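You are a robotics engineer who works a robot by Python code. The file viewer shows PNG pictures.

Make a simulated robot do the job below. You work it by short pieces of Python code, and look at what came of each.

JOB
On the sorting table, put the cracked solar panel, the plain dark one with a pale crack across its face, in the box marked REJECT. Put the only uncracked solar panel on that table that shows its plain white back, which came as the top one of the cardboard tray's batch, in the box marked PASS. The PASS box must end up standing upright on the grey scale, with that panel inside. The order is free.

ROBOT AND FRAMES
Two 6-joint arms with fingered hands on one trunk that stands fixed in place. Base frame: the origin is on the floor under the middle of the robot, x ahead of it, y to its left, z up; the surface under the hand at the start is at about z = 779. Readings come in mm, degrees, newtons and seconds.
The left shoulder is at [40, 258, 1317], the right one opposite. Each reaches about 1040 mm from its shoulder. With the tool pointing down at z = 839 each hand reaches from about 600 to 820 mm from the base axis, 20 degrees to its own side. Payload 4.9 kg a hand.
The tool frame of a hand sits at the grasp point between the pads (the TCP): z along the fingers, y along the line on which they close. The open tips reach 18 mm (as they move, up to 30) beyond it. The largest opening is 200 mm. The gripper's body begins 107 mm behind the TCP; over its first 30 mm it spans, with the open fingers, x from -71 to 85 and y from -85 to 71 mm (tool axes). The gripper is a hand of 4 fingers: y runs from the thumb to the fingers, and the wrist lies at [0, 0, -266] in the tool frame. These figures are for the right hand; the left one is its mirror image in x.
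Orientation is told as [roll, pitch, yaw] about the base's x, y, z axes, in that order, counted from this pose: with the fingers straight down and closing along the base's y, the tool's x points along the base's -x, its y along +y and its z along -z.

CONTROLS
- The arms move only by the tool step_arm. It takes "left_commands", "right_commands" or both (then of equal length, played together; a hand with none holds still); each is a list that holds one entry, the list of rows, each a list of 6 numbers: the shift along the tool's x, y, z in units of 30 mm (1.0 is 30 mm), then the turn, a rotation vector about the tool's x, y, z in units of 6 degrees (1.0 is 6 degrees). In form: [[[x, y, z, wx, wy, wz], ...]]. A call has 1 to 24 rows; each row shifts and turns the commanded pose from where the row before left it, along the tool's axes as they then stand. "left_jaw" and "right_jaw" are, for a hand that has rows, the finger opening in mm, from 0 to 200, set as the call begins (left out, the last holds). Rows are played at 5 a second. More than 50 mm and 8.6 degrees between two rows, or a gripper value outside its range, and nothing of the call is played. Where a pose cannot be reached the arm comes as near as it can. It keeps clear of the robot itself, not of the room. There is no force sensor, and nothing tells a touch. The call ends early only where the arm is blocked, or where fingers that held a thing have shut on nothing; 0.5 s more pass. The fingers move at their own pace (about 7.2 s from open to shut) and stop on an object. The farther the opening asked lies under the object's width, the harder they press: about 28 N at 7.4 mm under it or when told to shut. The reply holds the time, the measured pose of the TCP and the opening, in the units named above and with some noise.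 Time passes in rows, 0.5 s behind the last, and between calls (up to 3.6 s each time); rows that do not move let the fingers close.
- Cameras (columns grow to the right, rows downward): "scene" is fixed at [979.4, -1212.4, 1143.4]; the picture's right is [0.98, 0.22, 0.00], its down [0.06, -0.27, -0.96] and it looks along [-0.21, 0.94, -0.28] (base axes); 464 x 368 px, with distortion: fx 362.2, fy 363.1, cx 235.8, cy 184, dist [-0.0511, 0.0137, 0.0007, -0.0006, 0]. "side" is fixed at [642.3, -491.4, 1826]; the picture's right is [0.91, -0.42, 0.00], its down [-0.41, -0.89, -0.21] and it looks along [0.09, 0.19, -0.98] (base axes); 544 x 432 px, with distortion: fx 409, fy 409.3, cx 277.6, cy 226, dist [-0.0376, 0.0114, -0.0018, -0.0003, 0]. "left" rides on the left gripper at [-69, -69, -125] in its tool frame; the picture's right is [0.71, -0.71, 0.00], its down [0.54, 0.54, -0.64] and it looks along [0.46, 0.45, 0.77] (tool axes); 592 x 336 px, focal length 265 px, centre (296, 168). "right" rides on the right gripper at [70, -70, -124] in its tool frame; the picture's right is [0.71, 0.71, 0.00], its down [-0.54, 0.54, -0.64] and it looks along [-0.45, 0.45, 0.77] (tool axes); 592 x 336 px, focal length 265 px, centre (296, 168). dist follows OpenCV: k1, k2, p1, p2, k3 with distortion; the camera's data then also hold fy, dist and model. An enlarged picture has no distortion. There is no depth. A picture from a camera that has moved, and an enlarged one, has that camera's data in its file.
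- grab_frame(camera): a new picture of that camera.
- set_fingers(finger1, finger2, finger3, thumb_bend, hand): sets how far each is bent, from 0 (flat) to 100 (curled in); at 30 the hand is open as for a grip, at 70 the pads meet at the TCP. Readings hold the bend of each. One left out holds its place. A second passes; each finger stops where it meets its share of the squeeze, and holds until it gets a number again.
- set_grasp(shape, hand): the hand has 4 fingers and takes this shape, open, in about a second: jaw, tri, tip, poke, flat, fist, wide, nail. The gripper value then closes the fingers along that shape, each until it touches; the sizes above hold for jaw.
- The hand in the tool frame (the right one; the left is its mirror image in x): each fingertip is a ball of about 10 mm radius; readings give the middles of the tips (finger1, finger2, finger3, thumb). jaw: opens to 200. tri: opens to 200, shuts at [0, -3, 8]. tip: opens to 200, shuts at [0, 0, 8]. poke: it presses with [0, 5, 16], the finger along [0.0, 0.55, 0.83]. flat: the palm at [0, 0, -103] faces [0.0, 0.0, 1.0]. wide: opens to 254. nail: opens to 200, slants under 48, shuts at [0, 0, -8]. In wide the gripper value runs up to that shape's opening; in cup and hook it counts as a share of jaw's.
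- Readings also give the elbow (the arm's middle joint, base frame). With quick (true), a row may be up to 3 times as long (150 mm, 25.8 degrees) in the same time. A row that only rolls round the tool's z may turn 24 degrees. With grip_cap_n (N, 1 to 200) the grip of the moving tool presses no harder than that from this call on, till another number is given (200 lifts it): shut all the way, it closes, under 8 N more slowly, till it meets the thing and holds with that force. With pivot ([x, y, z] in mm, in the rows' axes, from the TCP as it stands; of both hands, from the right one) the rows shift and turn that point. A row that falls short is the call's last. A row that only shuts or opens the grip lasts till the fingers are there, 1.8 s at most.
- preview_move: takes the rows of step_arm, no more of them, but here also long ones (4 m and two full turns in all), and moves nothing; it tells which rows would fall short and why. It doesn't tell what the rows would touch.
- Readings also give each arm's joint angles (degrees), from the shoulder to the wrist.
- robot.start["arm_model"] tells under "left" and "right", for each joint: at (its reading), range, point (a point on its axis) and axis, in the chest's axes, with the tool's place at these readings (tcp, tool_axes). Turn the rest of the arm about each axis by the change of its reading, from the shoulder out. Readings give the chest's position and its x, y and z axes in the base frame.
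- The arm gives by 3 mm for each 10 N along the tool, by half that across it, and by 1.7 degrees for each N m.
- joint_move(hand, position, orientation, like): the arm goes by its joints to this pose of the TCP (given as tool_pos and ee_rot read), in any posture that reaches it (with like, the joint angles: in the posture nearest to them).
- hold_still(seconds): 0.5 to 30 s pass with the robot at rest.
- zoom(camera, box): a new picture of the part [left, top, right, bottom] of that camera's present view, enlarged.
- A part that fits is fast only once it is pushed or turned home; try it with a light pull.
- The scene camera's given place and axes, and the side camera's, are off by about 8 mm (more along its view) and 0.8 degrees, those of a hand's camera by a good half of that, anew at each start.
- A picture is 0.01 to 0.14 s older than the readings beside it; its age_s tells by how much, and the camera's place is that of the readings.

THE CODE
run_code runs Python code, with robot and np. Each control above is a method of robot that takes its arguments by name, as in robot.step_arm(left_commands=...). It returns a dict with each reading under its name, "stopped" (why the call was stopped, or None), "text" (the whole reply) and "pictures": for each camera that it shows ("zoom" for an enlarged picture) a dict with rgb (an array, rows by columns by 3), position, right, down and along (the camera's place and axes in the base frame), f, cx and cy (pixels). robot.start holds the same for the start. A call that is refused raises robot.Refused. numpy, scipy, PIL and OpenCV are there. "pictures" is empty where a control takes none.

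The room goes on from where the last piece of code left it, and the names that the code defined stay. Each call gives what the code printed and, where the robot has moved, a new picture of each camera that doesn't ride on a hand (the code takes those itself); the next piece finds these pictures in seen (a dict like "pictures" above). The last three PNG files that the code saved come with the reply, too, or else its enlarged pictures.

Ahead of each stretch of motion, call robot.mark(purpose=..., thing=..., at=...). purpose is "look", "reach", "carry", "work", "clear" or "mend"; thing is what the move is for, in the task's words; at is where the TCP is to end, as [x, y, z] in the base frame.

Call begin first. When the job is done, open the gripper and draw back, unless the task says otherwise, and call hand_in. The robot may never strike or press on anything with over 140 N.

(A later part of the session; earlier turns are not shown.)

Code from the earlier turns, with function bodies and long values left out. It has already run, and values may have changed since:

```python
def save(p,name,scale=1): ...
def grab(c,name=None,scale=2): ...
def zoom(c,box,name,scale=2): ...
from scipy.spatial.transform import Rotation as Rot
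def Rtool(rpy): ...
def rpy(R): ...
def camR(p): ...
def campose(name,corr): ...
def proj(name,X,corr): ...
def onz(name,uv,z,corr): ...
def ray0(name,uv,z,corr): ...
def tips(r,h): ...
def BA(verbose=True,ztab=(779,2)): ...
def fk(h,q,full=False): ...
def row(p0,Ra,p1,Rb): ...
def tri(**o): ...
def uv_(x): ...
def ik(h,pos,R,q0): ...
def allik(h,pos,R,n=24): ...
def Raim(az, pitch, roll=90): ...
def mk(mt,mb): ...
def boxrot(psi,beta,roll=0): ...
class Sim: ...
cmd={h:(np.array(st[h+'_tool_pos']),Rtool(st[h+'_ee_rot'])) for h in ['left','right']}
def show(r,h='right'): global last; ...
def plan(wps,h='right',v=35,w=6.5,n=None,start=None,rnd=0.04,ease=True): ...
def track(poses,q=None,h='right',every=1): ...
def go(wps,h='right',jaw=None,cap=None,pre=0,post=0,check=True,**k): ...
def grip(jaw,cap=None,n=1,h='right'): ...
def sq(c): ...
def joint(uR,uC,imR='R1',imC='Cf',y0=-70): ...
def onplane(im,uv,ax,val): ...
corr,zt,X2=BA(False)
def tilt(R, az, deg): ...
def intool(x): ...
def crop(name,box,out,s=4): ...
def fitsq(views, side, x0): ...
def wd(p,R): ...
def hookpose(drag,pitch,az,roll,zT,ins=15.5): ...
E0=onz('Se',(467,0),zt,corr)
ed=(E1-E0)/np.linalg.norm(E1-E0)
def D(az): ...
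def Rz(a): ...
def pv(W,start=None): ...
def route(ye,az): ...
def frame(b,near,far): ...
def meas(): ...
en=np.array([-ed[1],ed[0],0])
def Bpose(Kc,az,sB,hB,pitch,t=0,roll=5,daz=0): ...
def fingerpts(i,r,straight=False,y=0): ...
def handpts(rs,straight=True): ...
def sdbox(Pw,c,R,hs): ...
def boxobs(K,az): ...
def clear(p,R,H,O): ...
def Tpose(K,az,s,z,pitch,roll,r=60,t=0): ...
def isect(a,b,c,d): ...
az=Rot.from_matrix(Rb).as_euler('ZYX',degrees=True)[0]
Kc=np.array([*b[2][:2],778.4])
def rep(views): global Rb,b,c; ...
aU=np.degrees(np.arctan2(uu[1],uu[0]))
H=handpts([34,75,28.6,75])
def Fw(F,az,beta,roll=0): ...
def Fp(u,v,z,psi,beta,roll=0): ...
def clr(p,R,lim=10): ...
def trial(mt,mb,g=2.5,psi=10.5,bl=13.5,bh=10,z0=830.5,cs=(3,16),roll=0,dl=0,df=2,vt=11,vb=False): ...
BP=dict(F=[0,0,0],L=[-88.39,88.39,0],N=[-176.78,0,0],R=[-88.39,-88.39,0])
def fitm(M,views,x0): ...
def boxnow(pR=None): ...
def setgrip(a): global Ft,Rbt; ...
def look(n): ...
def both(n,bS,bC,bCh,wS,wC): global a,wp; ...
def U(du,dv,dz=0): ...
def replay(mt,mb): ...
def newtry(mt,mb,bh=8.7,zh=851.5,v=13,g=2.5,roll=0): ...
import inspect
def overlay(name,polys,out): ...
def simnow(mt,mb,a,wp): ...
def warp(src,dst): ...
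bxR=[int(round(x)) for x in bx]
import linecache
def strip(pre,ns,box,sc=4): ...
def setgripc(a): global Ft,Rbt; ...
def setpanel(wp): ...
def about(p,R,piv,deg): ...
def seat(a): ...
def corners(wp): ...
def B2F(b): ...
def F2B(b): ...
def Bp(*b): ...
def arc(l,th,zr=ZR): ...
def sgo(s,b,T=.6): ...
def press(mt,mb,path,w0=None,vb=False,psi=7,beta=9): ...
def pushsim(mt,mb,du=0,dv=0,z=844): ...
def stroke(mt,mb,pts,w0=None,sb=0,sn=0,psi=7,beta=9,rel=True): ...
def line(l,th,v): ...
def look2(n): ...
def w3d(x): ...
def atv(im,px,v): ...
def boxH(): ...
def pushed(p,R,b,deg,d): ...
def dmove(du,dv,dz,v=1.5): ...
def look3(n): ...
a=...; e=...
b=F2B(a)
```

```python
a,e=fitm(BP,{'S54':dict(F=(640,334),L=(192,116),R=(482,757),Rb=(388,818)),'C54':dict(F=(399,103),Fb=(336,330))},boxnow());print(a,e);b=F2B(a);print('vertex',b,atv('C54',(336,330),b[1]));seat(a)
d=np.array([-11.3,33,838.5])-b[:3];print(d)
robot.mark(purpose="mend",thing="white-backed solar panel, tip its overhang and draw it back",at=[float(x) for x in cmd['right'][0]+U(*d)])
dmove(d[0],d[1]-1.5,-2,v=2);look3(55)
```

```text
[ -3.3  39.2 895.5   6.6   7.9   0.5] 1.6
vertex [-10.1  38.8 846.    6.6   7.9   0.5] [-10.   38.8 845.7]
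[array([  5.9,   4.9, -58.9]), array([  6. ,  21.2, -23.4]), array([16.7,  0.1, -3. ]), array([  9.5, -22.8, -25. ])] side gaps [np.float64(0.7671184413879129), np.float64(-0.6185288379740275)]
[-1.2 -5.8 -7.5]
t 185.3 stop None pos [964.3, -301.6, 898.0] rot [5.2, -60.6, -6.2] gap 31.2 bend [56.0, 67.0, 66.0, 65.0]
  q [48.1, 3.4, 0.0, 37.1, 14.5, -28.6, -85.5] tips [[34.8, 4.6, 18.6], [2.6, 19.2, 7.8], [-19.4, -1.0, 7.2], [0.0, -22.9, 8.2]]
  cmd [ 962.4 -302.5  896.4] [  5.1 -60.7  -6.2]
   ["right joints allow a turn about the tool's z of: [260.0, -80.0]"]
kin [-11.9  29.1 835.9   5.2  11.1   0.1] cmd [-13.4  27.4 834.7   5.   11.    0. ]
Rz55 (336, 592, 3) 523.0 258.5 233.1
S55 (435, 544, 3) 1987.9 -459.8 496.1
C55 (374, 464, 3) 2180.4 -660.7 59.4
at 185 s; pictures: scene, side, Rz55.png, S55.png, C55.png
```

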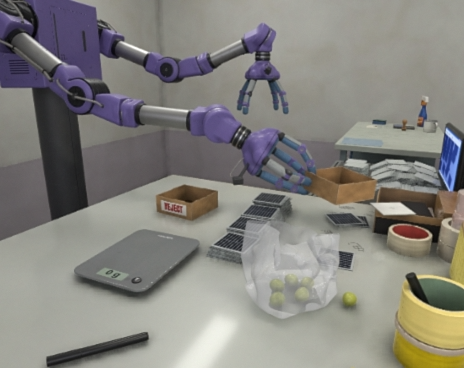

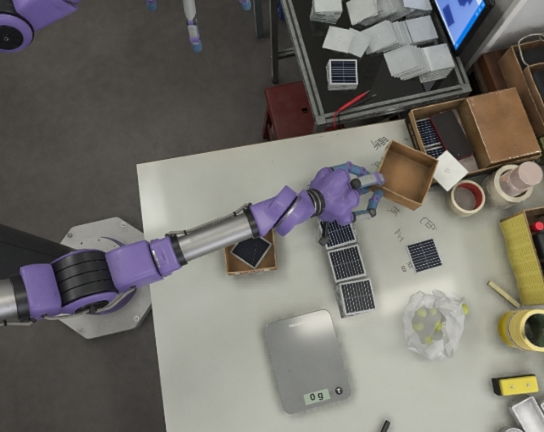

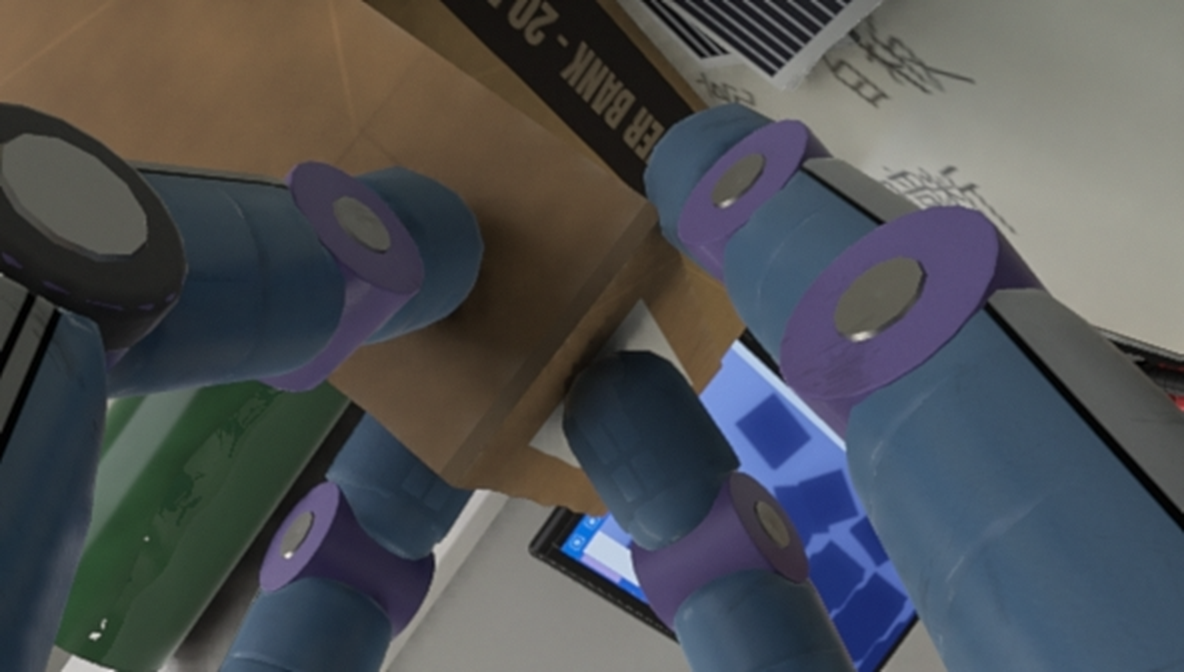

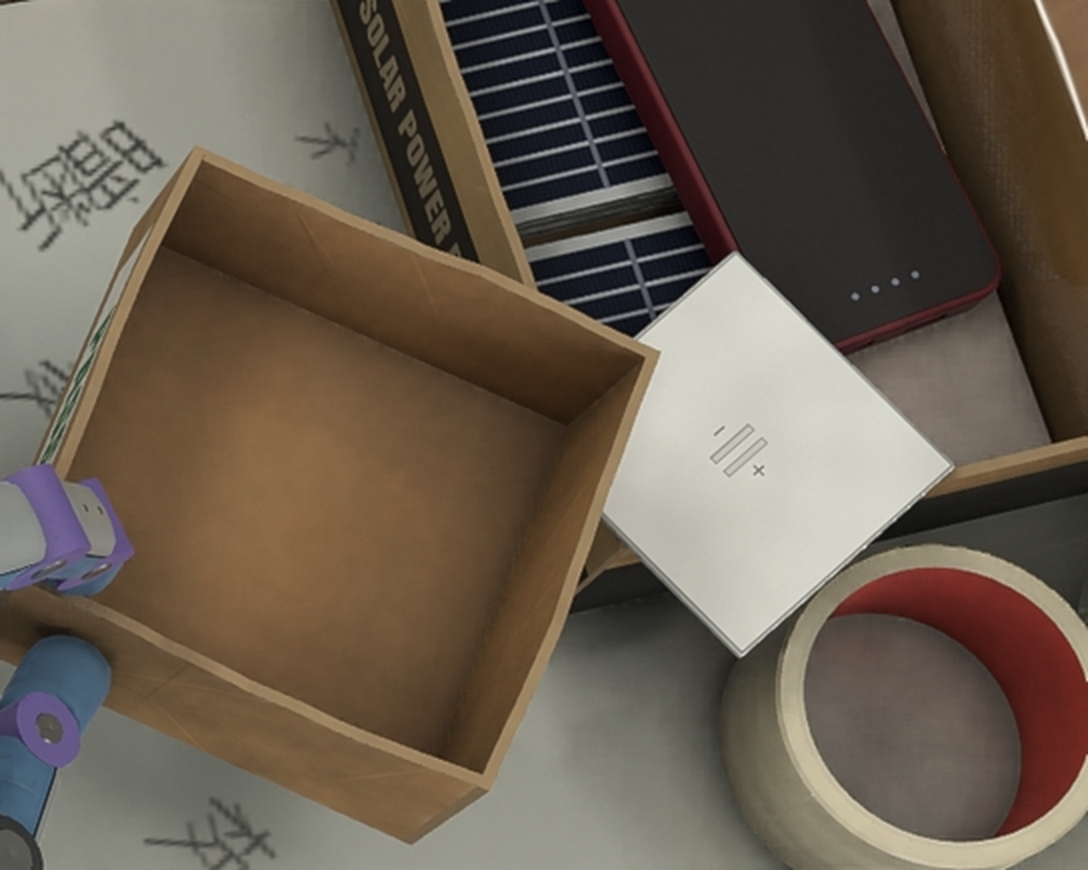

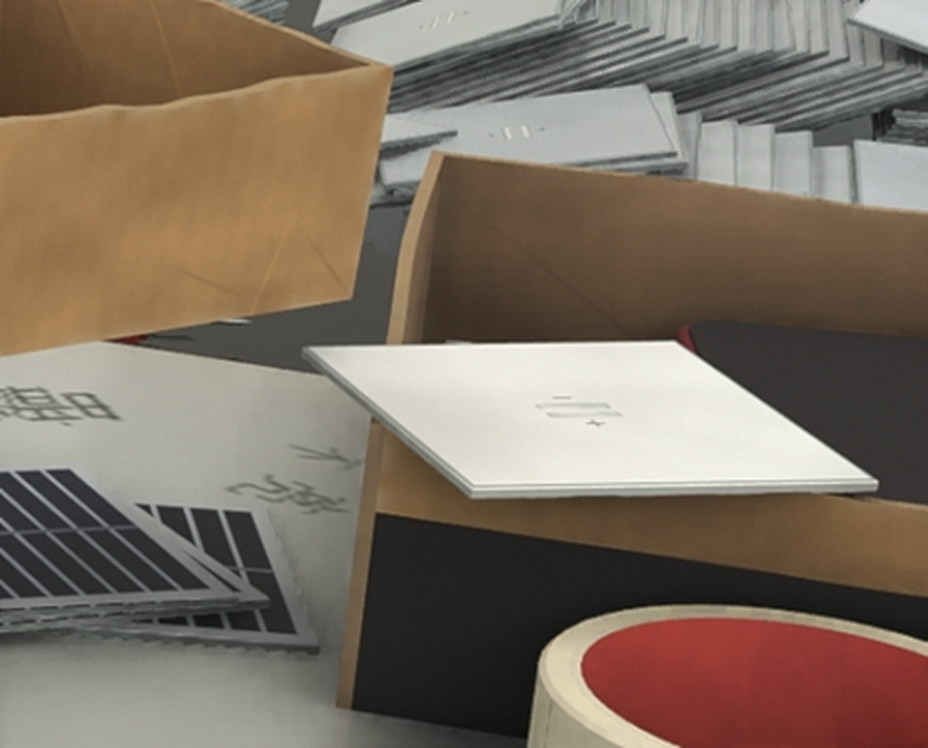

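```python
a,e=fitm(BP,{'S55':dict(F=(662,351),L=(196,146),R=(492,790),Rb=(412,844)),'C55':dict(F=(393,67),Fb=(351,298))},boxnow());print(a,e);b=F2B(a);print('vertex',b);seat(a)
setgripc(a);H.update(handpts([34,23,20,23]))
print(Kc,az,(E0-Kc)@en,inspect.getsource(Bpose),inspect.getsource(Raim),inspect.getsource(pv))
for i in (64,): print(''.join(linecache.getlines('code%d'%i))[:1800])
def Np(K,az,h,beta=0,roll=0):
    Rb=Rot.from_euler('ZYX',[az,beta,roll],degrees=True);return Fw(K+[0,0,h]+Rb.apply([176.8,0,50]),az,beta,roll)
Kn=Kc-6*D(az)
W=[Fp(-25,25,925,7,6,0),Fw([860,-400,935],-10,4),Fw([640,-470,925],-18,2),Np(Kn+25*D(az),az,70),Np(Kn,az,28)]
rows,poses=plan(W,v=28,w=2.5,rnd=.04);print(len(rows));track(poses,every=3);print([clr(p,R,15) for p,R in poses]);print(pv(W))
```

```text
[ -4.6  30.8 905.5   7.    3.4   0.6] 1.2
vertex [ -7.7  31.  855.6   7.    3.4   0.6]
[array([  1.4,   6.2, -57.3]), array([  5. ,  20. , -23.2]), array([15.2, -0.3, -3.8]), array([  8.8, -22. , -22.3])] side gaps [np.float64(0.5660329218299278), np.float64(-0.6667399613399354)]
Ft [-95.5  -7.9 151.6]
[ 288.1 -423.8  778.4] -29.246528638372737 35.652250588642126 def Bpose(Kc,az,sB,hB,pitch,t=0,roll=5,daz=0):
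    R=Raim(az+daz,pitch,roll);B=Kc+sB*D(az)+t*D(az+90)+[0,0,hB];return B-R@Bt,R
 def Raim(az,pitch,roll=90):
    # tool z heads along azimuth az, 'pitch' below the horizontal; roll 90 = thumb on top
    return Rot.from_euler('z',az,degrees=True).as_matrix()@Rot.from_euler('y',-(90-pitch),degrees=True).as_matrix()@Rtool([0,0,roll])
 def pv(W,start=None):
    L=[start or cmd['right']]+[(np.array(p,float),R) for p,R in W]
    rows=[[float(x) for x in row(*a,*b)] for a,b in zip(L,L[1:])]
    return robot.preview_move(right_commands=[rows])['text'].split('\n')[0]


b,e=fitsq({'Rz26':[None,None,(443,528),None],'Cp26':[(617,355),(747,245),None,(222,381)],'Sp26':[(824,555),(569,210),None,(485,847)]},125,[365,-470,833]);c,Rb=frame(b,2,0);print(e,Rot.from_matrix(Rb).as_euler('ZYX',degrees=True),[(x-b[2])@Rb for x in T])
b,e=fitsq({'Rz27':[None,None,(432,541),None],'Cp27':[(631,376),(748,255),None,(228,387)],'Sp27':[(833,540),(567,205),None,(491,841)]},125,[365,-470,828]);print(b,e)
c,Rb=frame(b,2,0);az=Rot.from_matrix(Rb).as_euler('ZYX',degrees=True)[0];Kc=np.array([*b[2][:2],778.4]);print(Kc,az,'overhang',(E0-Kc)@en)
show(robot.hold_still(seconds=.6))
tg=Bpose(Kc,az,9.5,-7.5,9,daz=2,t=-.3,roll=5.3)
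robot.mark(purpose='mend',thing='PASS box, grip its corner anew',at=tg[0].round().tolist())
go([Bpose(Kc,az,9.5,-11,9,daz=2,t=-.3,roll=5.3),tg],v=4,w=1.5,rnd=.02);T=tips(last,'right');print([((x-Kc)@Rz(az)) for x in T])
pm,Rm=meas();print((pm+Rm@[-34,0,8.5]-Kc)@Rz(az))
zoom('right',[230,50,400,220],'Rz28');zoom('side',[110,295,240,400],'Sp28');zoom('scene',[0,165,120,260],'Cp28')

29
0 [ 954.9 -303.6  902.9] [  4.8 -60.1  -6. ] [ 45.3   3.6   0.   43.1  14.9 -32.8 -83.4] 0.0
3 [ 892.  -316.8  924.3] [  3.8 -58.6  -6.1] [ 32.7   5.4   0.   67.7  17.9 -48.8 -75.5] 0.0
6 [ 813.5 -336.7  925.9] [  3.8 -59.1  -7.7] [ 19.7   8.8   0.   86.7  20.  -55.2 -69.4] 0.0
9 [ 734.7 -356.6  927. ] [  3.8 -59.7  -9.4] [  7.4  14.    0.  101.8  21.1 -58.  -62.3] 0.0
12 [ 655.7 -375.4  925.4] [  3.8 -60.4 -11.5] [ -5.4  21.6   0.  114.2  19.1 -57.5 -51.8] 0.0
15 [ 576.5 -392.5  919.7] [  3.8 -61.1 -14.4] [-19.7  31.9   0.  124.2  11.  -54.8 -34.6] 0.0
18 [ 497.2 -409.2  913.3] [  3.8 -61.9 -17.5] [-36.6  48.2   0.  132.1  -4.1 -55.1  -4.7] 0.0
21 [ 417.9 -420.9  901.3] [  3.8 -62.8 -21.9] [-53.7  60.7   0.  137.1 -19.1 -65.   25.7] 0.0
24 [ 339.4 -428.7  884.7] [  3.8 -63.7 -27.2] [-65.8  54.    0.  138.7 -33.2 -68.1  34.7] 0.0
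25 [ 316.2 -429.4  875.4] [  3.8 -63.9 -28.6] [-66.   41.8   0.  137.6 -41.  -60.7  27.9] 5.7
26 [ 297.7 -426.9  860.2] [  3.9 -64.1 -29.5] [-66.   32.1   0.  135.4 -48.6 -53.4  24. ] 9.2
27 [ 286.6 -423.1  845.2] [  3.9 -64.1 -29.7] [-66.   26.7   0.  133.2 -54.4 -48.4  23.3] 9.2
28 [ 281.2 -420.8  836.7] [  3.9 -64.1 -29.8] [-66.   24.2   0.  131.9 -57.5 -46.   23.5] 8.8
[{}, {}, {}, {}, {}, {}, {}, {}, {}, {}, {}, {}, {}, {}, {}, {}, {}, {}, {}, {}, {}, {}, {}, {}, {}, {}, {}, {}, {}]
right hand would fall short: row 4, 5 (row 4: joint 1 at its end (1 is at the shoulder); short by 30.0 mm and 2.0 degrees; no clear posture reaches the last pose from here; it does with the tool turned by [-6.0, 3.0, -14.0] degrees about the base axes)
at 185 s; pictures: scene, side
```

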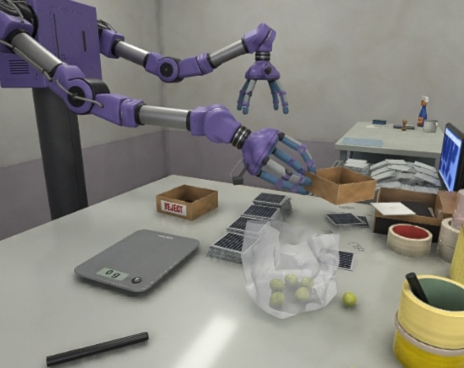

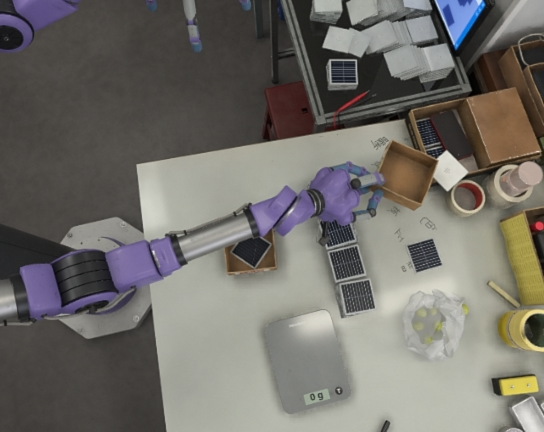

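```python
print([ (j['range']) for j in robot.start['arm_model']['right']['joints']] if 'joints' in robot.start['arm_model']['right'] else robot.start['arm_model']['right'].keys())
q0=np.array([-55,30,0,130,-45,-45,20.])
for s_ in (0,-50,-100,-150,-200,-250):
    for az_ in (-35,-25,-15,-5):
        K=E0+ed*s_-en*32;K[2]=778.4
        out=[]
        for p,R in (Np(K,az_,25),Np(K,az_,0),Bpose(K,az_,9,-10,8,daz=2)):
            q,e=ik('right',p,R,q0);out.append((q.round().astype(int).tolist(),round(e,1)))
        print(K[:2].round(),az_,*out)
```

```text
dict_keys(['at', 'range', 'point', 'axis', 'slides', 'tcp', 'tool_axes'])
[ 358. -176.] -35 ([-54, -23, 0, 122, -119, -4, 25], np.float64(109.8)) ([-52, -23, 0, 117, -135, -8, 43], np.float64(101.6)) ([-45, -23, 0, 97, -155, -48, 73], np.float64(81.0))
[ 358. -176.] -25 ([-56, -23, 0, 125, -114, 4, 14], np.float64(81.2)) ([-54, -23, 0, 120, -43, 3, -58], np.float64(73.4)) ([-49, -23, 0, 103, -10, 40, -120], np.float64(53.4))
[ 358. -176.] -15 ([-57, -23, 0, 127, -120, 12, 12], np.float64(52.1)) ([-56, -23, 0, 123, -106, 9, -1], np.float64(44.8)) ([-52, -23, 0, 108, -22, 34, -106], np.float64(24.2))
[ 358. -176.] -5 ([-58, -23, 0, 129, -127, 19, 11], np.float64(23.0)) ([-57, -23, 0, 125, -120, 16, 5], np.float64(15.9)) ([-54, -21, 0, 112, -36, 30, -91], np.float64(0.0))
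[ 371. -128.] -35 ([-51, -23, 0, 118, -10, 4, -88], np.float64(142.4)) ([-49, -23, 0, 113, 8, 9, -109], np.float64(133.8)) ([-40, -23, 0, 89, -6, 55, -132], np.float64(110.4))
[ 371. -128.] -25 ([-53, -23, 0, 121, -91, 8, -13], np.float64(113.5)) ([-51, -23, 0, 116, -55, 7, -48], np.float64(105.5)) ([-45, -23, 0, 97, -15, 44, -119], np.float64(83.3))
[ 371. -128.] -15 ([-54, -23, 0, 124, -111, 15, 1], np.float64(84.3)) ([-53, -23, 0, 119, -97, 12, -13], np.float64(76.7)) ([-48, -23, 0, 103, -27, 38, -105], np.float64(54.5))
[ 371. -128.] -5 ([-55, -23, 0, 126, -122, 22, 4], np.float64(55.1)) ([-53, -23, 0, 122, -114, 19, -3], np.float64(47.8)) ([-51, -23, 0, 107, -43, 34, -89], np.float64(24.7))
[384. -80.] -35 ([-48, -23, 0, 113, -32, 9, -70], np.float64(174.1)) ([-46, -23, 0, 107, -12, 13, -92], np.float64(165.1)) ([-34, -23, 0, 79, -11, 63, -134], np.float64(138.3))
[384. -80.] -25 ([-50, -23, 0, 116, -81, 12, -25], np.float64(145.1)) ([-48, -23, 0, 111, -56, 12, -51], np.float64(136.7)) ([-40, -23, 0, 89, -20, 50, -120], np.float64(112.1))
[384. -80.] -15 ([-51, -23, 0, 119, -105, 18, -8], np.float64(115.8)) ([-49, -23, 0, 115, -91, 16, -22], np.float64(107.8)) ([-44, -23, 0, 96, -31, 42, -105], np.float64(83.8))
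[384. -80.] -5 ([-51, -23, 0, 122, -118, 25, -2], np.float64(86.6)) ([-50, -23, 0, 118, -110, 23, -9], np.float64(79.0)) ([-47, -23, 0, 102, -46, 38, -90], np.float64(54.5))
[397. -31.] -35 ([-44, -23, 0, 107, -35, 15, -70], np.float64(204.8)) ([-42, -23, 0, 100, -20, 20, -89], np.float64(195.3)) ([-26, -23, 0, 67, -16, 73, -139], np.float64(164.4))
[397. -31.] -25 ([-46, -23, 0, 111, -74, 16, -35], np.float64(175.8)) ([-44, -23, 0, 105, -54, 17, -56], np.float64(166.9)) ([-34, -23, 0, 80, -23, 57, -123], np.float64(139.5))
[397. -31.] -15 ([-47, -23, 0, 115, -99, 21, -16], np.float64(146.7)) ([-45, -23, 0, 110, -85, 20, -30], np.float64(138.2)) ([-39, -23, 0, 89, -34, 48, -108], np.float64(112.2))
[397. -31.] -5 ([-47, -23, 0, 117, -114, 28, -8], np.float64(117.6)) ([-46, -23, 0, 113, -106, 25, -16], np.float64(109.5)) ([-42, -23, 0, 96, -48, 42, -92], np.float64(83.5))
[410.  17.] -35 ([-39, -23, 0, 99, -34, 22, -77], np.float64(234.3)) ([-36, -23, 0, 91, -22, 28, -92], np.float64(224.2)) ([-11, -23, 0, 41, -21, 95, -151], np.float64(188.0))
[410.  17.] -25 ([-42, -23, 0, 105, -67, 20, -46], np.float64(205.7)) ([-39, -23, 0, 98, -50, 22, -64], np.float64(196.2)) ([-27, -23, 0, 68, -26, 67, -129], np.float64(165.4))
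[410.  17.] -15 ([-43, -23, 0, 109, -93, 24, -25], np.float64(176.7)) ([-41, -23, 0, 103, -79, 23, -38], np.float64(167.7)) ([-33, -23, 0, 80, -36, 54, -112], np.float64(139.3))
[410.  17.] -5 ([-43, -23, 0, 112, -110, 31, -14], np.float64(147.8)) ([-42, -23, 0, 107, -101, 28, -22], np.float64(139.2)) ([-37, -23, 0, 89, -49, 47, -96], np.float64(111.5))
[423.  65.] -35 ([-33, -23, 0, 88, -31, 31, -87], np.float64(262.5)) ([-29, -23, 0, 79, -22, 39, -100], np.float64(251.5)) ([7, -23, 0, 10, -27, 116, -162], np.float64(205.9))
[423.  65.] -25 ([-37, -23, 0, 97, -60, 26, -57], np.float64(234.4)) ([-34, -23, 0, 90, -45, 28, -74], np.float64(224.2)) ([-14, -23, 0, 47, -28, 83, -140], np.float64(189.1))
[423.  65.] -15 ([-38, -23, 0, 102, -86, 27, -34], np.float64(205.8)) ([-36, -23, 0, 96, -73, 27, -48], np.float64(196.2)) ([-26, -23, 0, 68, -37, 62, -119], np.float64(165.0))
[423.  65.] -5 ([-38, -23, 0, 106, -105, 33, -20], np.float64(177.2)) ([-37, -23, 0, 101, -96, 30, -30], np.float64(168.1)) ([-31, -23, 0, 79, -49, 52, -101], np.float64(138.3))
at 185 s; pictures: none, as the robot has not moved
```

```python
print(robot.start['arm_model']['right']['range'])
for s_ in (120,150,180,210,240,300,380):
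    for az_ in (-30,-20,-10):
        K=E0+ed*s_-en*32;K[2]=778.4
        out=[]
        for p,R in (Np(K,az_,25),Np(K,az_,0),Bpose(K,az_,9,-10,8,daz=2)):
            q,e=ik('right',p,R,q0);out.append('%s %.0f'%(q.round().astype(int).tolist(),e))
        print(s_,K[:2].round(),az_,*out)
```

```text
[[-66.0, 170.0], [-23.0, 147.0], [0.0, 0.0], [9.8, 144], [-164.0, 164.0], [-164.0, 164.0], [-172.0, 172.0]]
120 [ 327. -292.] -30 [-60, -23, 0, 131, -67, -11, -23] 14 [-58, -23, 0, 126, -84, -12, -7] 7 [-54, -20, 0, 112, -146, -36, 62] 0
120 [ 327. -292.] -20 [-62, -15, 0, 132, -47, -9, -42] 0 [-60, -12, 0, 128, -66, -10, -21] 0 [-56, -11, 0, 113, -150, -32, 69] 0
120 [ 327. -292.] -10 [-62, 4, 0, 133, -48, -12, -29] 0 [-60, 3, 0, 128, -59, -10, -19] 0 [-57, 0, 0, 114, -154, -30, 77] 0
150 [ 319. -321.] -30 [-61, -19, 0, 132, -67, -15, -18] 0 [-59, -16, 0, 128, -76, -17, -6] 0 [-55, -14, 0, 113, -136, -37, 58] 0
150 [ 319. -321.] -20 [-62, -2, 0, 133, -60, -17, -14] 0 [-60, -1, 0, 128, -69, -17, -6] 0 [-57, -4, 0, 114, -140, -34, 65] 0
150 [ 319. -321.] -10 [-64, 17, 0, 132, -63, -20, 0] 0 [-62, 14, 0, 128, -70, -17, 4] 0 [-58, 7, 0, 114, -143, -33, 74] 0
180 [ 312. -350.] -30 [-61, -6, 0, 132, -64, -25, -6] 0 [-59, -5, 0, 128, -70, -25, 1] 0 [-55, -7, 0, 113, -126, -39, 55] 0
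180 [ 312. -350.] -20 [-64, 11, 0, 133, -63, -26, 3] 0 [-62, 10, 0, 128, -69, -24, 7] 0 [-58, 3, 0, 114, -130, -37, 63] 0
180 [ 312. -350.] -10 [-66, 28, 0, 131, -66, -28, 17] 4 [-64, 25, 0, 128, -73, -24, 20] 0 [-59, 14, 0, 113, -134, -36, 72] 0
210 [ 304. -379.] -30 [-63, 7, 0, 133, -61, -34, 6] 0 [-61, 6, 0, 128, -66, -32, 9] 0 [-56, -1, 0, 114, -117, -41, 53] 0
210 [ 304. -379.] -20 [-66, 24, 0, 132, -62, -35, 18] 1 [-64, 21, 0, 128, -67, -31, 19] 0 [-59, 10, 0, 113, -121, -40, 62] 0
210 [ 304. -379.] -10 [-66, 35, 0, 129, -67, -33, 26] 18 [-66, 34, 0, 126, -74, -31, 32] 5 [-60, 20, 0, 112, -125, -40, 71] 0
240 [ 296. -408.] -30 [-65, 20, 0, 132, -57, -43, 18] 0 [-62, 17, 0, 128, -62, -39, 19] 0 [-57, 6, 0, 114, -109, -45, 53] 0
240 [ 296. -408.] -20 [-66, 31, 0, 130, -61, -41, 26] 14 [-66, 31, 0, 127, -66, -39, 30] 1 [-60, 16, 0, 113, -113, -44, 62] 0
240 [ 296. -408.] -10 [-66, 39, 0, 126, -69, -37, 35] 32 [-66, 39, 0, 123, -75, -35, 40] 18 [-62, 26, 0, 111, -118, -45, 72] 0
300 [ 281. -466.] -30 [-66, 36, 0, 129, -52, -56, 35] 19 [-66, 36, 0, 126, -56, -52, 38] 6 [-60, 20, 0, 112, -96, -53, 57] 0
300 [ 281. -466.] -20 [-66, 41, 0, 125, -61, -49, 40] 40 [-66, 40, 0, 122, -66, -46, 44] 26 [-63, 29, 0, 110, -101, -53, 67] 0
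300 [ 281. -466.] -10 [-66, 46, 0, 119, -76, -44, 52] 58 [-66, 45, 0, 116, -81, -41, 56] 42 [-65, 38, 0, 108, -107, -54, 78] 0
380 [ 260. -543.] -30 [-66, 46, 0, 121, -51, -63, 51] 52 [-66, 46, 0, 118, -55, -59, 53] 37 [-64, 36, 0, 108, -83, -64, 67] 0
380 [ 260. -543.] -20 [-66, 48, 0, 114, -67, -55, 60] 71 [-66, 48, 0, 112, -71, -52, 63] 54 [-66, 42, 0, 104, -91, -64, 78] 4
380 [ 260. -543.] -10 [-66, 51, 0, 105, -89, -51, 79] 83 [-66, 51, 0, 104, -92, -49, 81] 65 [-66, 46, 0, 99, -102, -65, 90] 11
at 185 s; pictures: none, as the robot has not moved
```

```python
Kn=E0+ed*208-en*32;Kn[2]=778.4;az=-29
W=[Fp(-25,25,920,7,5,0),Fw([860,-385,930],-10,4),Fw([660,-445,915],-19,1),Np(Kn+50*D(az),az,48,-2),Np(Kn,az,25,-2)]
rows,poses=plan(W,v=26,w=2.5,rnd=.04);print(len(rows));track(poses,every=2);cl=[clr(p,R,15) for p,R in poses];print(cl);t=pv(W);print(t)
if 'every row' in t and not any(cl[1:]):
    robot.mark(purpose="mend",thing="PASS box, set it on the table's edge to grip it anew",at=[float(x) for x in Np(Kn,az,0)[0]])
    show(robot.set_fingers(finger2=64.6,thumb_bend=64.6,hand='right'))
    zoom('right',bxR,'Rz56');zoom('scene',[290,150,390,230],'Ch56')
```

```text
29
0 [ 954.2 -303.6  901.3] [  4.8 -60.3  -6. ] [ 45.1   3.6   0.   43.1  14.7 -32.3 -83.6] 0.0
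2 [ 915.1 -309.6  914.9] [  3.9 -59.4  -5.8] [ 36.5   4.4   0.   59.9  16.2 -43.  -78.2] 0.0
4 [ 865.8 -319.   917.9] [  3.8 -59.4  -6.6] [ 27.6   5.8   0.   74.1  17.4 -49.3 -73.9] 0.0
6 [ 815.8 -328.8  919.2] [  3.8 -59.6  -7.7] [ 19.6   7.6   0.   85.8  18.3 -53.4 -70. ] 0.0
8 [ 765.9 -338.5  920.6] [  3.8 -59.8  -8.7] [ 11.9   9.9   0.   95.9  18.8 -56.1 -65.9] 0.0
10 [ 715.9 -348.2  921.7] [  3.8 -60.   -9.8] [  4.3  13.    0.  104.8  18.9 -57.7 -61.3] 0.0
12 [ 666.  -357.5  919.9] [  3.8 -60.5 -11.4] [ -3.7  16.5   0.  112.6  17.  -57.5 -55.3] 0.0
14 [ 616.1 -366.1  914.3] [  3.7 -61.2 -13.5] [-12.1  19.7   0.  119.1  12.1 -55.8 -47.9] 0.0
16 [ 566.3 -374.6  908. ] [  3.7 -62.  -15.9] [-21.   23.4   0.  124.7   5.2 -53.7 -38.7] 0.0
18 [ 516.5 -383.   901.3] [  3.8 -62.7 -18.3] [-30.1  27.3   0.  129.3  -3.7 -51.8 -27.3] 0.0
20 [ 467.2 -389.5  891.2] [  3.8 -63.6 -21.1] [-39.1  28.6   0.  132.4 -15.  -50.2 -16.2] 0.0
22 [ 418.4 -394.1  877.6] [  3.7 -64.6 -24.4] [-47.1  25.7   0.  133.8 -28.  -47.7  -7.4] 0.0
24 [ 370.1 -397.1  863.2] [  3.8 -65.6 -27.7] [-54.2  20.5   0.  133.8 -41.9 -44.1   0.9] 0.0
26 [ 325.5 -388.   845.5] [  3.9 -66.1 -29.4] [-60.   12.    0.  132.6 -57.6 -37.    6.9] 0.0
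28 [ 301.8 -376.5  833.6] [  3.9 -66.1 -29.6] [-62.8   6.1   0.  131.2 -68.6 -31.7  11.2] 0.0
[{}, {}, {}, {}, {}, {}, {}, {}, {}, {}, {}, {}, {}, {}, {}, {}, {}, {}, {}, {}, {}, {}, {}, {}, {}, {}, {}, {}, {}]
every row is in reach
t 186.1 stop None pos [964.5, -301.2, 898.1] rot [5.2, -60.6, -6.2] gap 31.3 bend [57.0, 65.0, 65.0, 64.0]
  q [48.2, 3.4, 0.0, 37.1, 14.4, -28.6, -85.5] tips [[33.6, 5.2, 19.0], [2.8, 23.7, 6.5], [-20.1, -1.7, 9.4], [0.1, -26.4, 9.0]]
  cmd [ 962.4 -302.5  896.4] [  5.1 -60.7  -6.2]
Rz56 (336, 592, 3) 523.0 258.5 233.1
Ch56 (374, 464, 3) 1655.7 -248.2 159.5
at 186 s; pictures: scene, side, Rz56.png, Ch56.png
```

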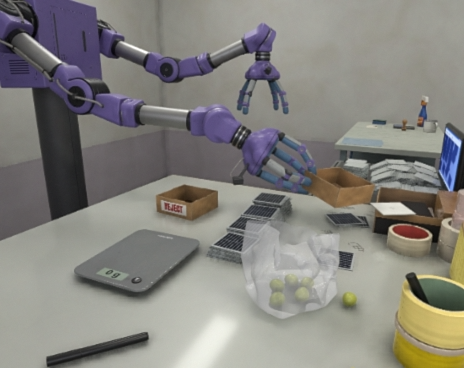

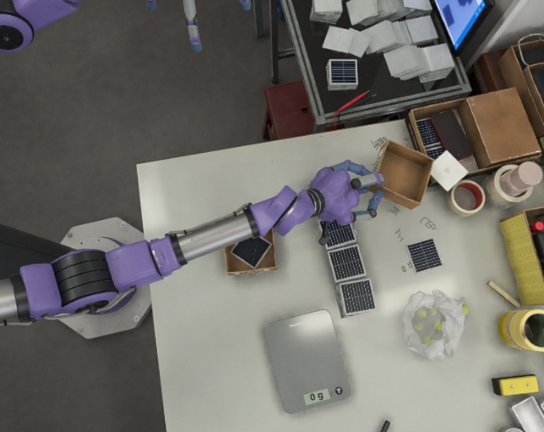

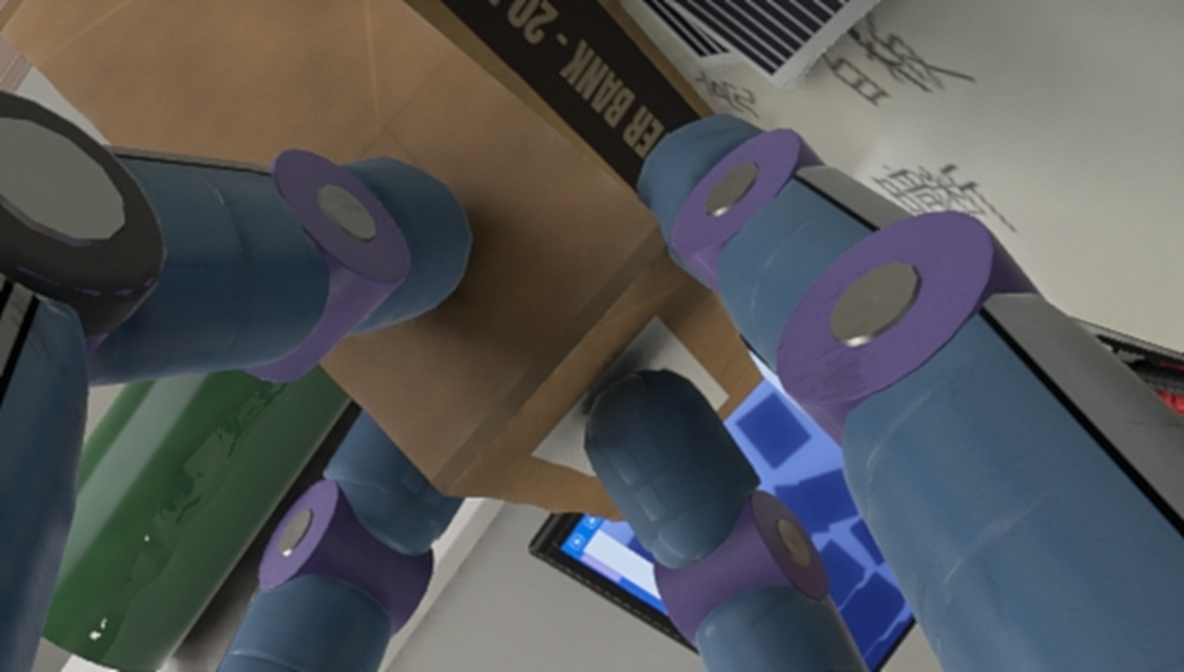

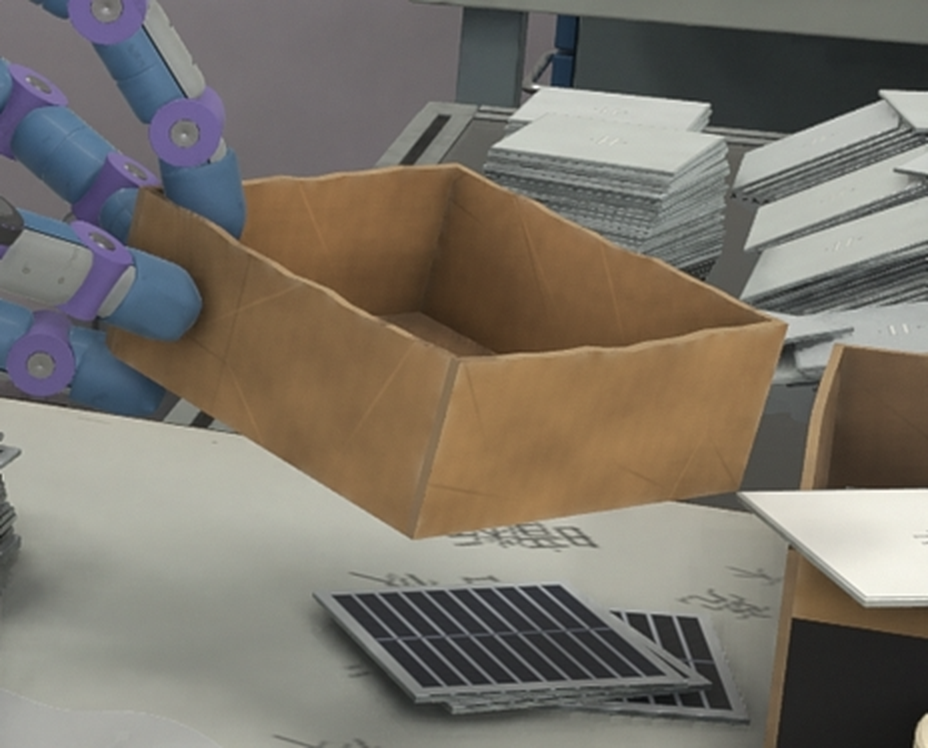

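```python
a,e=fitm(BP,{'Ch56':dict(F=(790,324),L=(458,163),R=(458,358),N=(142,188),Rb=(413,539),Fb=(739,492))},boxnow());print(a,e);seat(a);setgripc(a)
W=[Fp(-35,22,925,7,7,2),Fw([860,-385,935],-10,4),Fw([660,-445,922],-19,1),Np(Kn+50*D(az),az,52,-2),Np(Kn,az,25,-2)]
rows,poses=plan(W,v=26,w=2.5,rnd=.04);track(poses,every=6);cl=[clr(p,R,15) for p,R in poses];print(cl);t=pv(W);print(t)
if 'every row' in t and not any(cl[1:]):
    go(W,v=26,w=2.5,rnd=.04)
    def lookE(n): zoom('right',bxR,'Rz%d'%n);zoom('side',[105,275,235,380],'Sp%d'%n);zoom('scene',[10,160,130,255],'Cp%d'%n)
    lookE(57)
```

```text
[ -7.8  39.7 890.4   9.6   8.6   2.6] 1.9
[array([  8.2,   4. , -56.7]), array([  7.1,  22.6, -23.5]), array([18.3, -2.7, -3. ]), array([ 11.1, -27.5, -21.7])] side gaps [np.float64(0.9054775223696439), np.float64(1.6126874210496407)]
Ft [-81.1   0.8 157.8]
0 [ 954.8 -303.7  902.6] [  4.8 -61.1  -6.6] [ 44.8   3.5   0.   43.4  13.3 -31.4 -82.6] 0.0
6 [ 819.1 -329.6  926.5] [  2.1 -63.7  -8.5] [ 18.5   6.1   0.   86.   10.8 -47.9 -68. ] 0.0
12 [ 668.  -359.6  924.4] [ -0.3 -65.7 -10. ] [ -5.1  13.2   0.  112.1   6.3 -50.6 -54.9] 0.0
18 [ 517.1 -385.6  907. ] [ -0.5 -68.  -16.8] [-30.6  20.5   0.  128.1 -16.  -46.7 -27.8] 0.0
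24 [ 370.  -399.8  866.5] [ -0.7 -70.9 -26. ] [-53.1  12.1   0.  131.1 -56.7 -39.6   4.1] 0.0
28 [ 302.7 -379.2  833. ] [ -0.6 -71.4 -27.8] [-60.9   0.3   0.  127.3 -86.8 -31.5  23.4] 0.0
[{'panel/box': 8.4}, {}, {}, {}, {}, {}, {}, {}, {}, {}, {}, {}, {}, {}, {}, {}, {}, {}, {}, {}, {}, {}, {}, {}, {}, {}, {}, {}, {}]
every row is in reach
t 191.6 stop None pos [397.5, -399.7, 874.3] rot [-0.1, -70.4, -24.7] gap 31.2 bend [57.0, 64.0, 65.0, 64.0]
  q [-49.6, 15.4, 0.0, 131.3, -48.1, -41.2, -1.5] tips [[33.6, 5.2, 19.0], [2.8, 23.7, 6.5], [-20.1, -1.7, 9.4], [-0.4, -24.7, 9.1]]
  cmd [ 394.  -398.9  874.5] [ -0.7 -70.4 -24.5]
   ["right joints allow a turn about the tool's z of: [170.0, -170.0]"]
t 193.0 stop None pos [305.3, -378.8, 833.2] rot [-1.0, -71.3, -27.1] gap 31.2 bend [57.0, 64.0, 65.0, 64.0]
  q [-60.6, 0.9, 0.0, 127.4, -85.8, -31.5, 22.4] tips [[33.6, 5.2, 19.0], [2.8, 23.7, 6.5], [-20.1, -1.7, 9.4], [-0.4, -24.7, 9.1]]
  cmd [ 302.7 -379.2  833. ] [ -0.6 -71.4 -27.8]
   ["right joints allow a turn about the tool's z of: [150.0, -190.0]"]
Rz57 (336, 592, 3) 523.0 258.5 233.1
Sp57 (435, 544, 3) 1663.6 714.0 -199.7
Cp57 (374, 464, 3) 1356.6 861.5 97.7
at 193 s; pictures: scene, side, Rz57.png, Sp57.png, Cp57.png
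```

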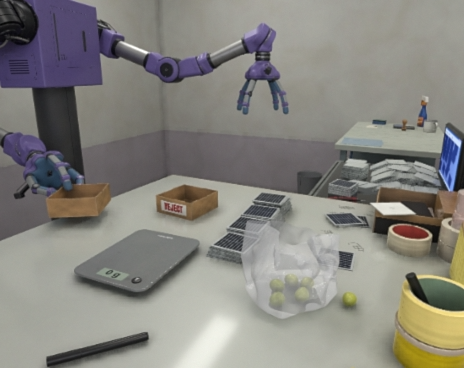

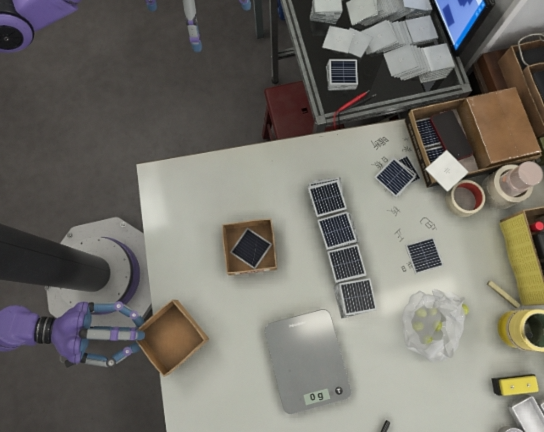

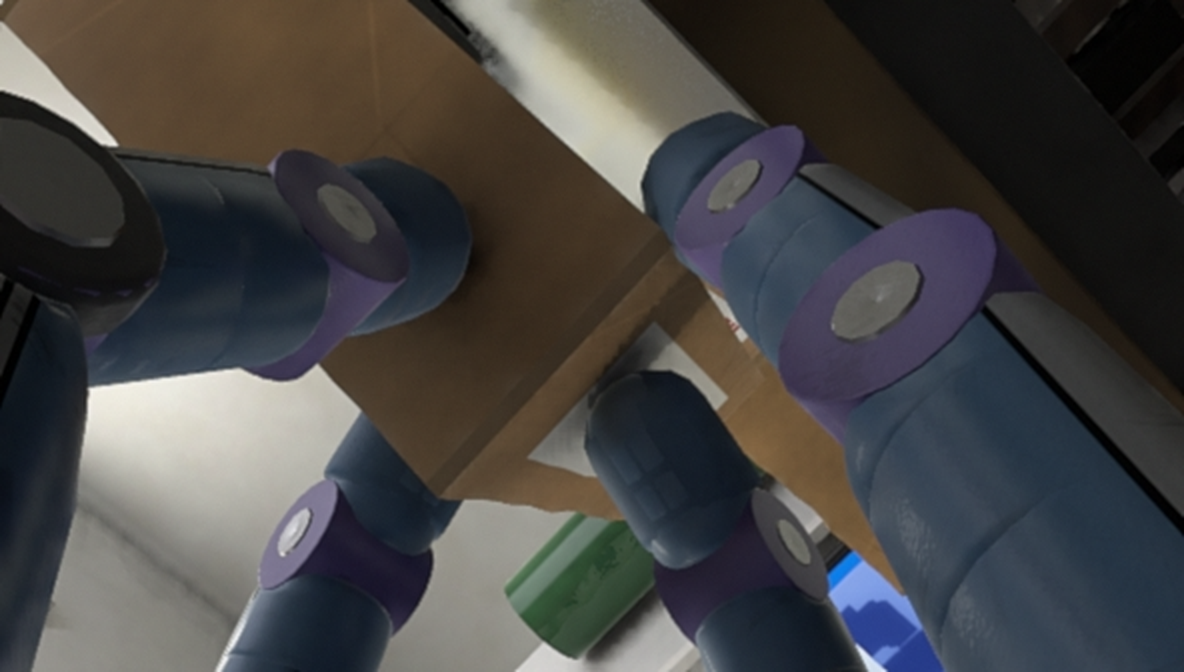

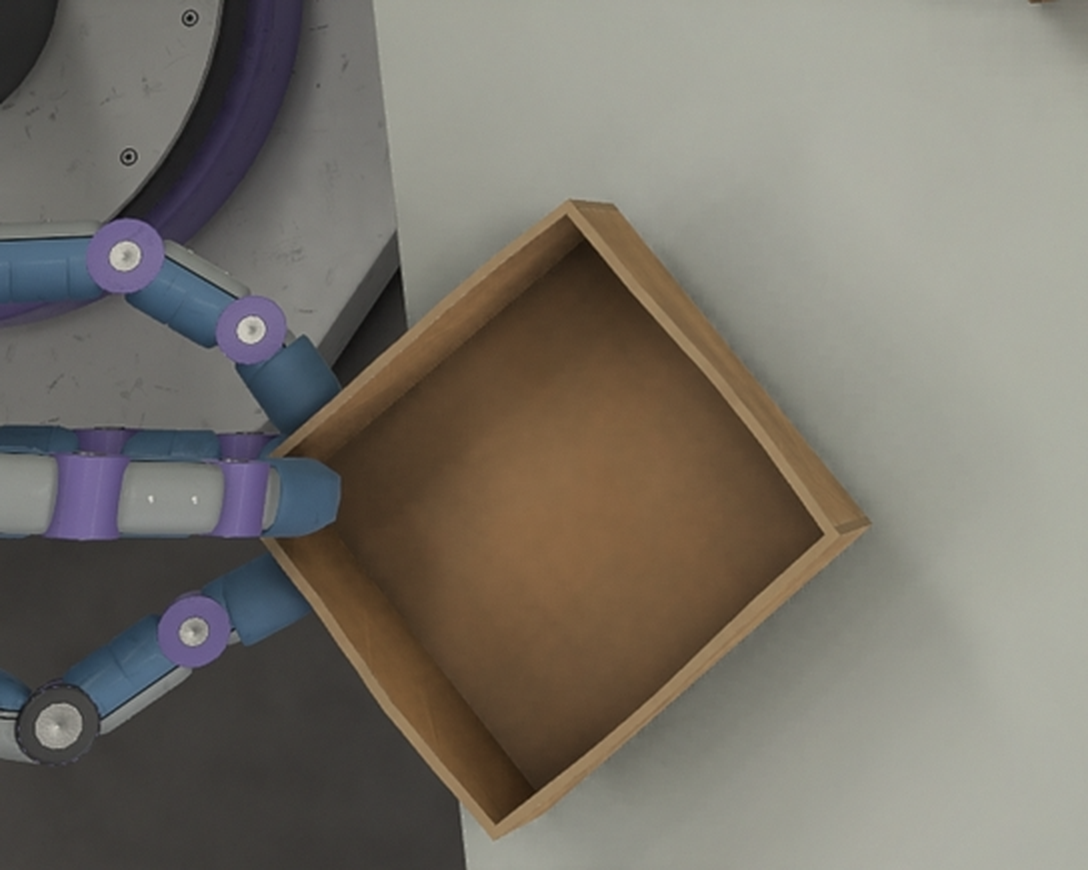

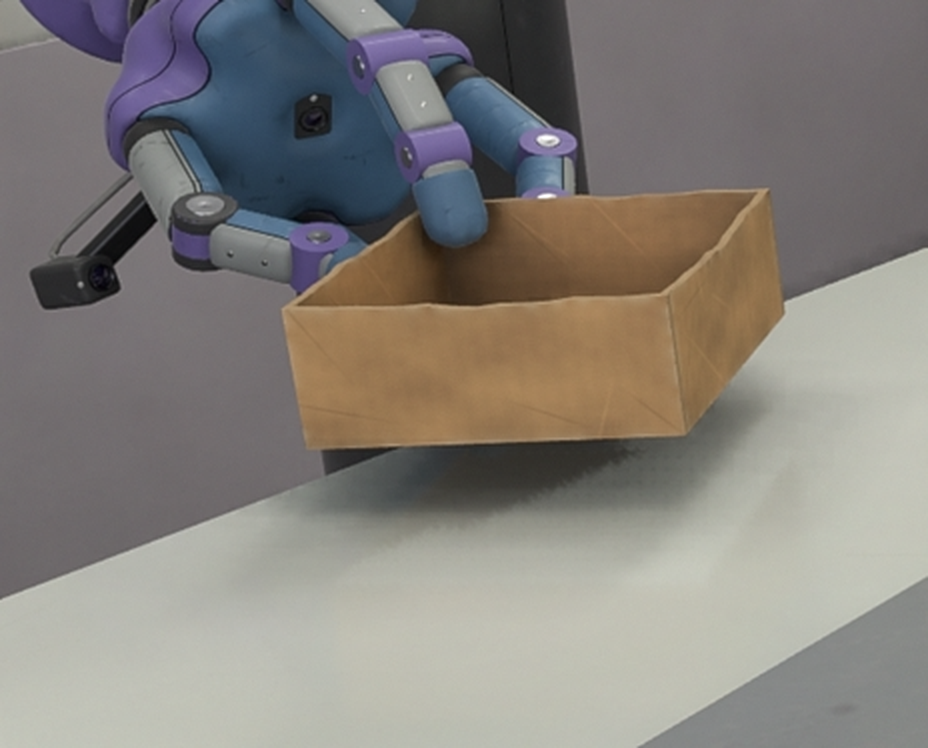

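```python
a,e=fitm(BP,{'Sp57':dict(F=(838,533),L=(569,200),R=(497,840),Fb=(872,524),Lb=(616,203)),'Cp57':dict(F=(670,294),L=(770,189),R=(282,308),Fb=(685,435),Rb=(306,450),Lb=(786,315))},boxnow());print(a,e,boxnow());seat(a)
def bpt(a,k): return w3d(a[:3]+Rot.from_euler('ZYX',a[3:],degrees=True).apply(BP[k]))
print(bpt(a,'Nb'),a[3]+aU,'overhang',(E0-bpt(a,'Nb'))@en,[(onz('Sp57',p,zt,corr)-E0)@en for p in [(386,130),(466,850)]])
setgripc(a);tg=Np(Kn,az,0.3);print(tg[0],rpy(tg[1]),clr(*tg,15))
if np.linalg.norm(tg[0]-cmd['right'][0])<32 and e<6:
    go([tg],v=6,w=1)
    robot.mark(purpose="mend",thing="PASS box, grip its corner anew",at=[float(x) for x in tg[0]])
    show(robot.set_fingers(finger2=56,finger3=56,thumb_bend=56,hand='right'));show(robot.hold_still(seconds=.5))
    lookE(58)
```

```text
[-645.  -250.6  855.9  -17.    -1.1    0.5] 2.7 [-642.2 -247.2  859.5  -17.    -1.9   -0.1]
[array([  9.1,   6.2, -57.5]), array([  7.6,  25.1, -24.5]), array([18.3,  0.1, -3.6]), array([ 11.5, -23.2, -21.7])] side gaps [np.float64(2.4025616880162364), np.float64(-1.7426995824603893)]
[ 303.  -378.9  802.5] -28.565878770514914 overhang 32.871592247069856 [np.float64(-0.7987688214168108), np.float64(0.11107411307735368)]
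Ft [-77.8  -0.5 159.4]
[ 304.7 -377.5  809.2] [ -2.1 -70.3 -26.9] {'tab/f1': 13.6, 'tab/box': 0.3}
t 194.5 stop None pos [307.7, -376.8, 808.3] rot [-1.5, -70.3, -27.2] gap 31.2 bend [57.0, 64.0, 65.0, 64.0]
  q [-58.4, -0.5, 0.0, 123.8, -87.6, -31.0, 23.5] tips [[33.6, 5.2, 19.0], [2.8, 23.7, 6.5], [-20.1, -1.7, 9.4], [-0.4, -24.7, 9.1]]
  cmd [ 304.7 -377.5  809.2] [ -2.1 -70.3 -26.9]
   ["right joints allow a turn about the tool's z of: [150.0, -190.0]"]
t 195.8 stop None pos [307.6, -376.8, 808.4] rot [-1.4, -70.4, -27.3] gap 46.8 bend [56.0, 59.0, 61.0, 56.0]
  q [-58.4, -0.5, 0.0, 123.8, -87.6, -31.0, 23.5] tips [[33.4, 4.4, 18.7], [-0.2, 38.2, 6.9], [-32.7, -1.6, 9.4], [0.0, -46.0, 7.9]]
  cmd [ 304.7 -377.5  809.2] [ -2.1 -70.3 -26.9]
t 196.3 stop None pos [307.6, -376.8, 808.4] rot [-1.4, -70.4, -27.2] gap 46.1 bend [56.0, 56.0, 58.0, 56.0]
  q [-58.4, -0.5, 0.0, 123.8, -87.6, -31.0, 23.5] tips [[33.4, 4.4, 18.7], [-0.9, 43.8, 8.3], [-39.2, -0.6, 9.2], [-0.3, -44.7, 8.2]]
  cmd [ 304.7 -377.5  809.2] [ -2.1 -70.3 -26.9]
Rz58 (336, 592, 3) 523.0 258.5 233.1
Sp58 (435, 544, 3) 1663.6 714.0 -199.7
Cp58 (374, 464, 3) 1356.6 861.5 97.7
at 196 s; pictures: scene, side, Rz58.png, Sp58.png, Cp58.png
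```

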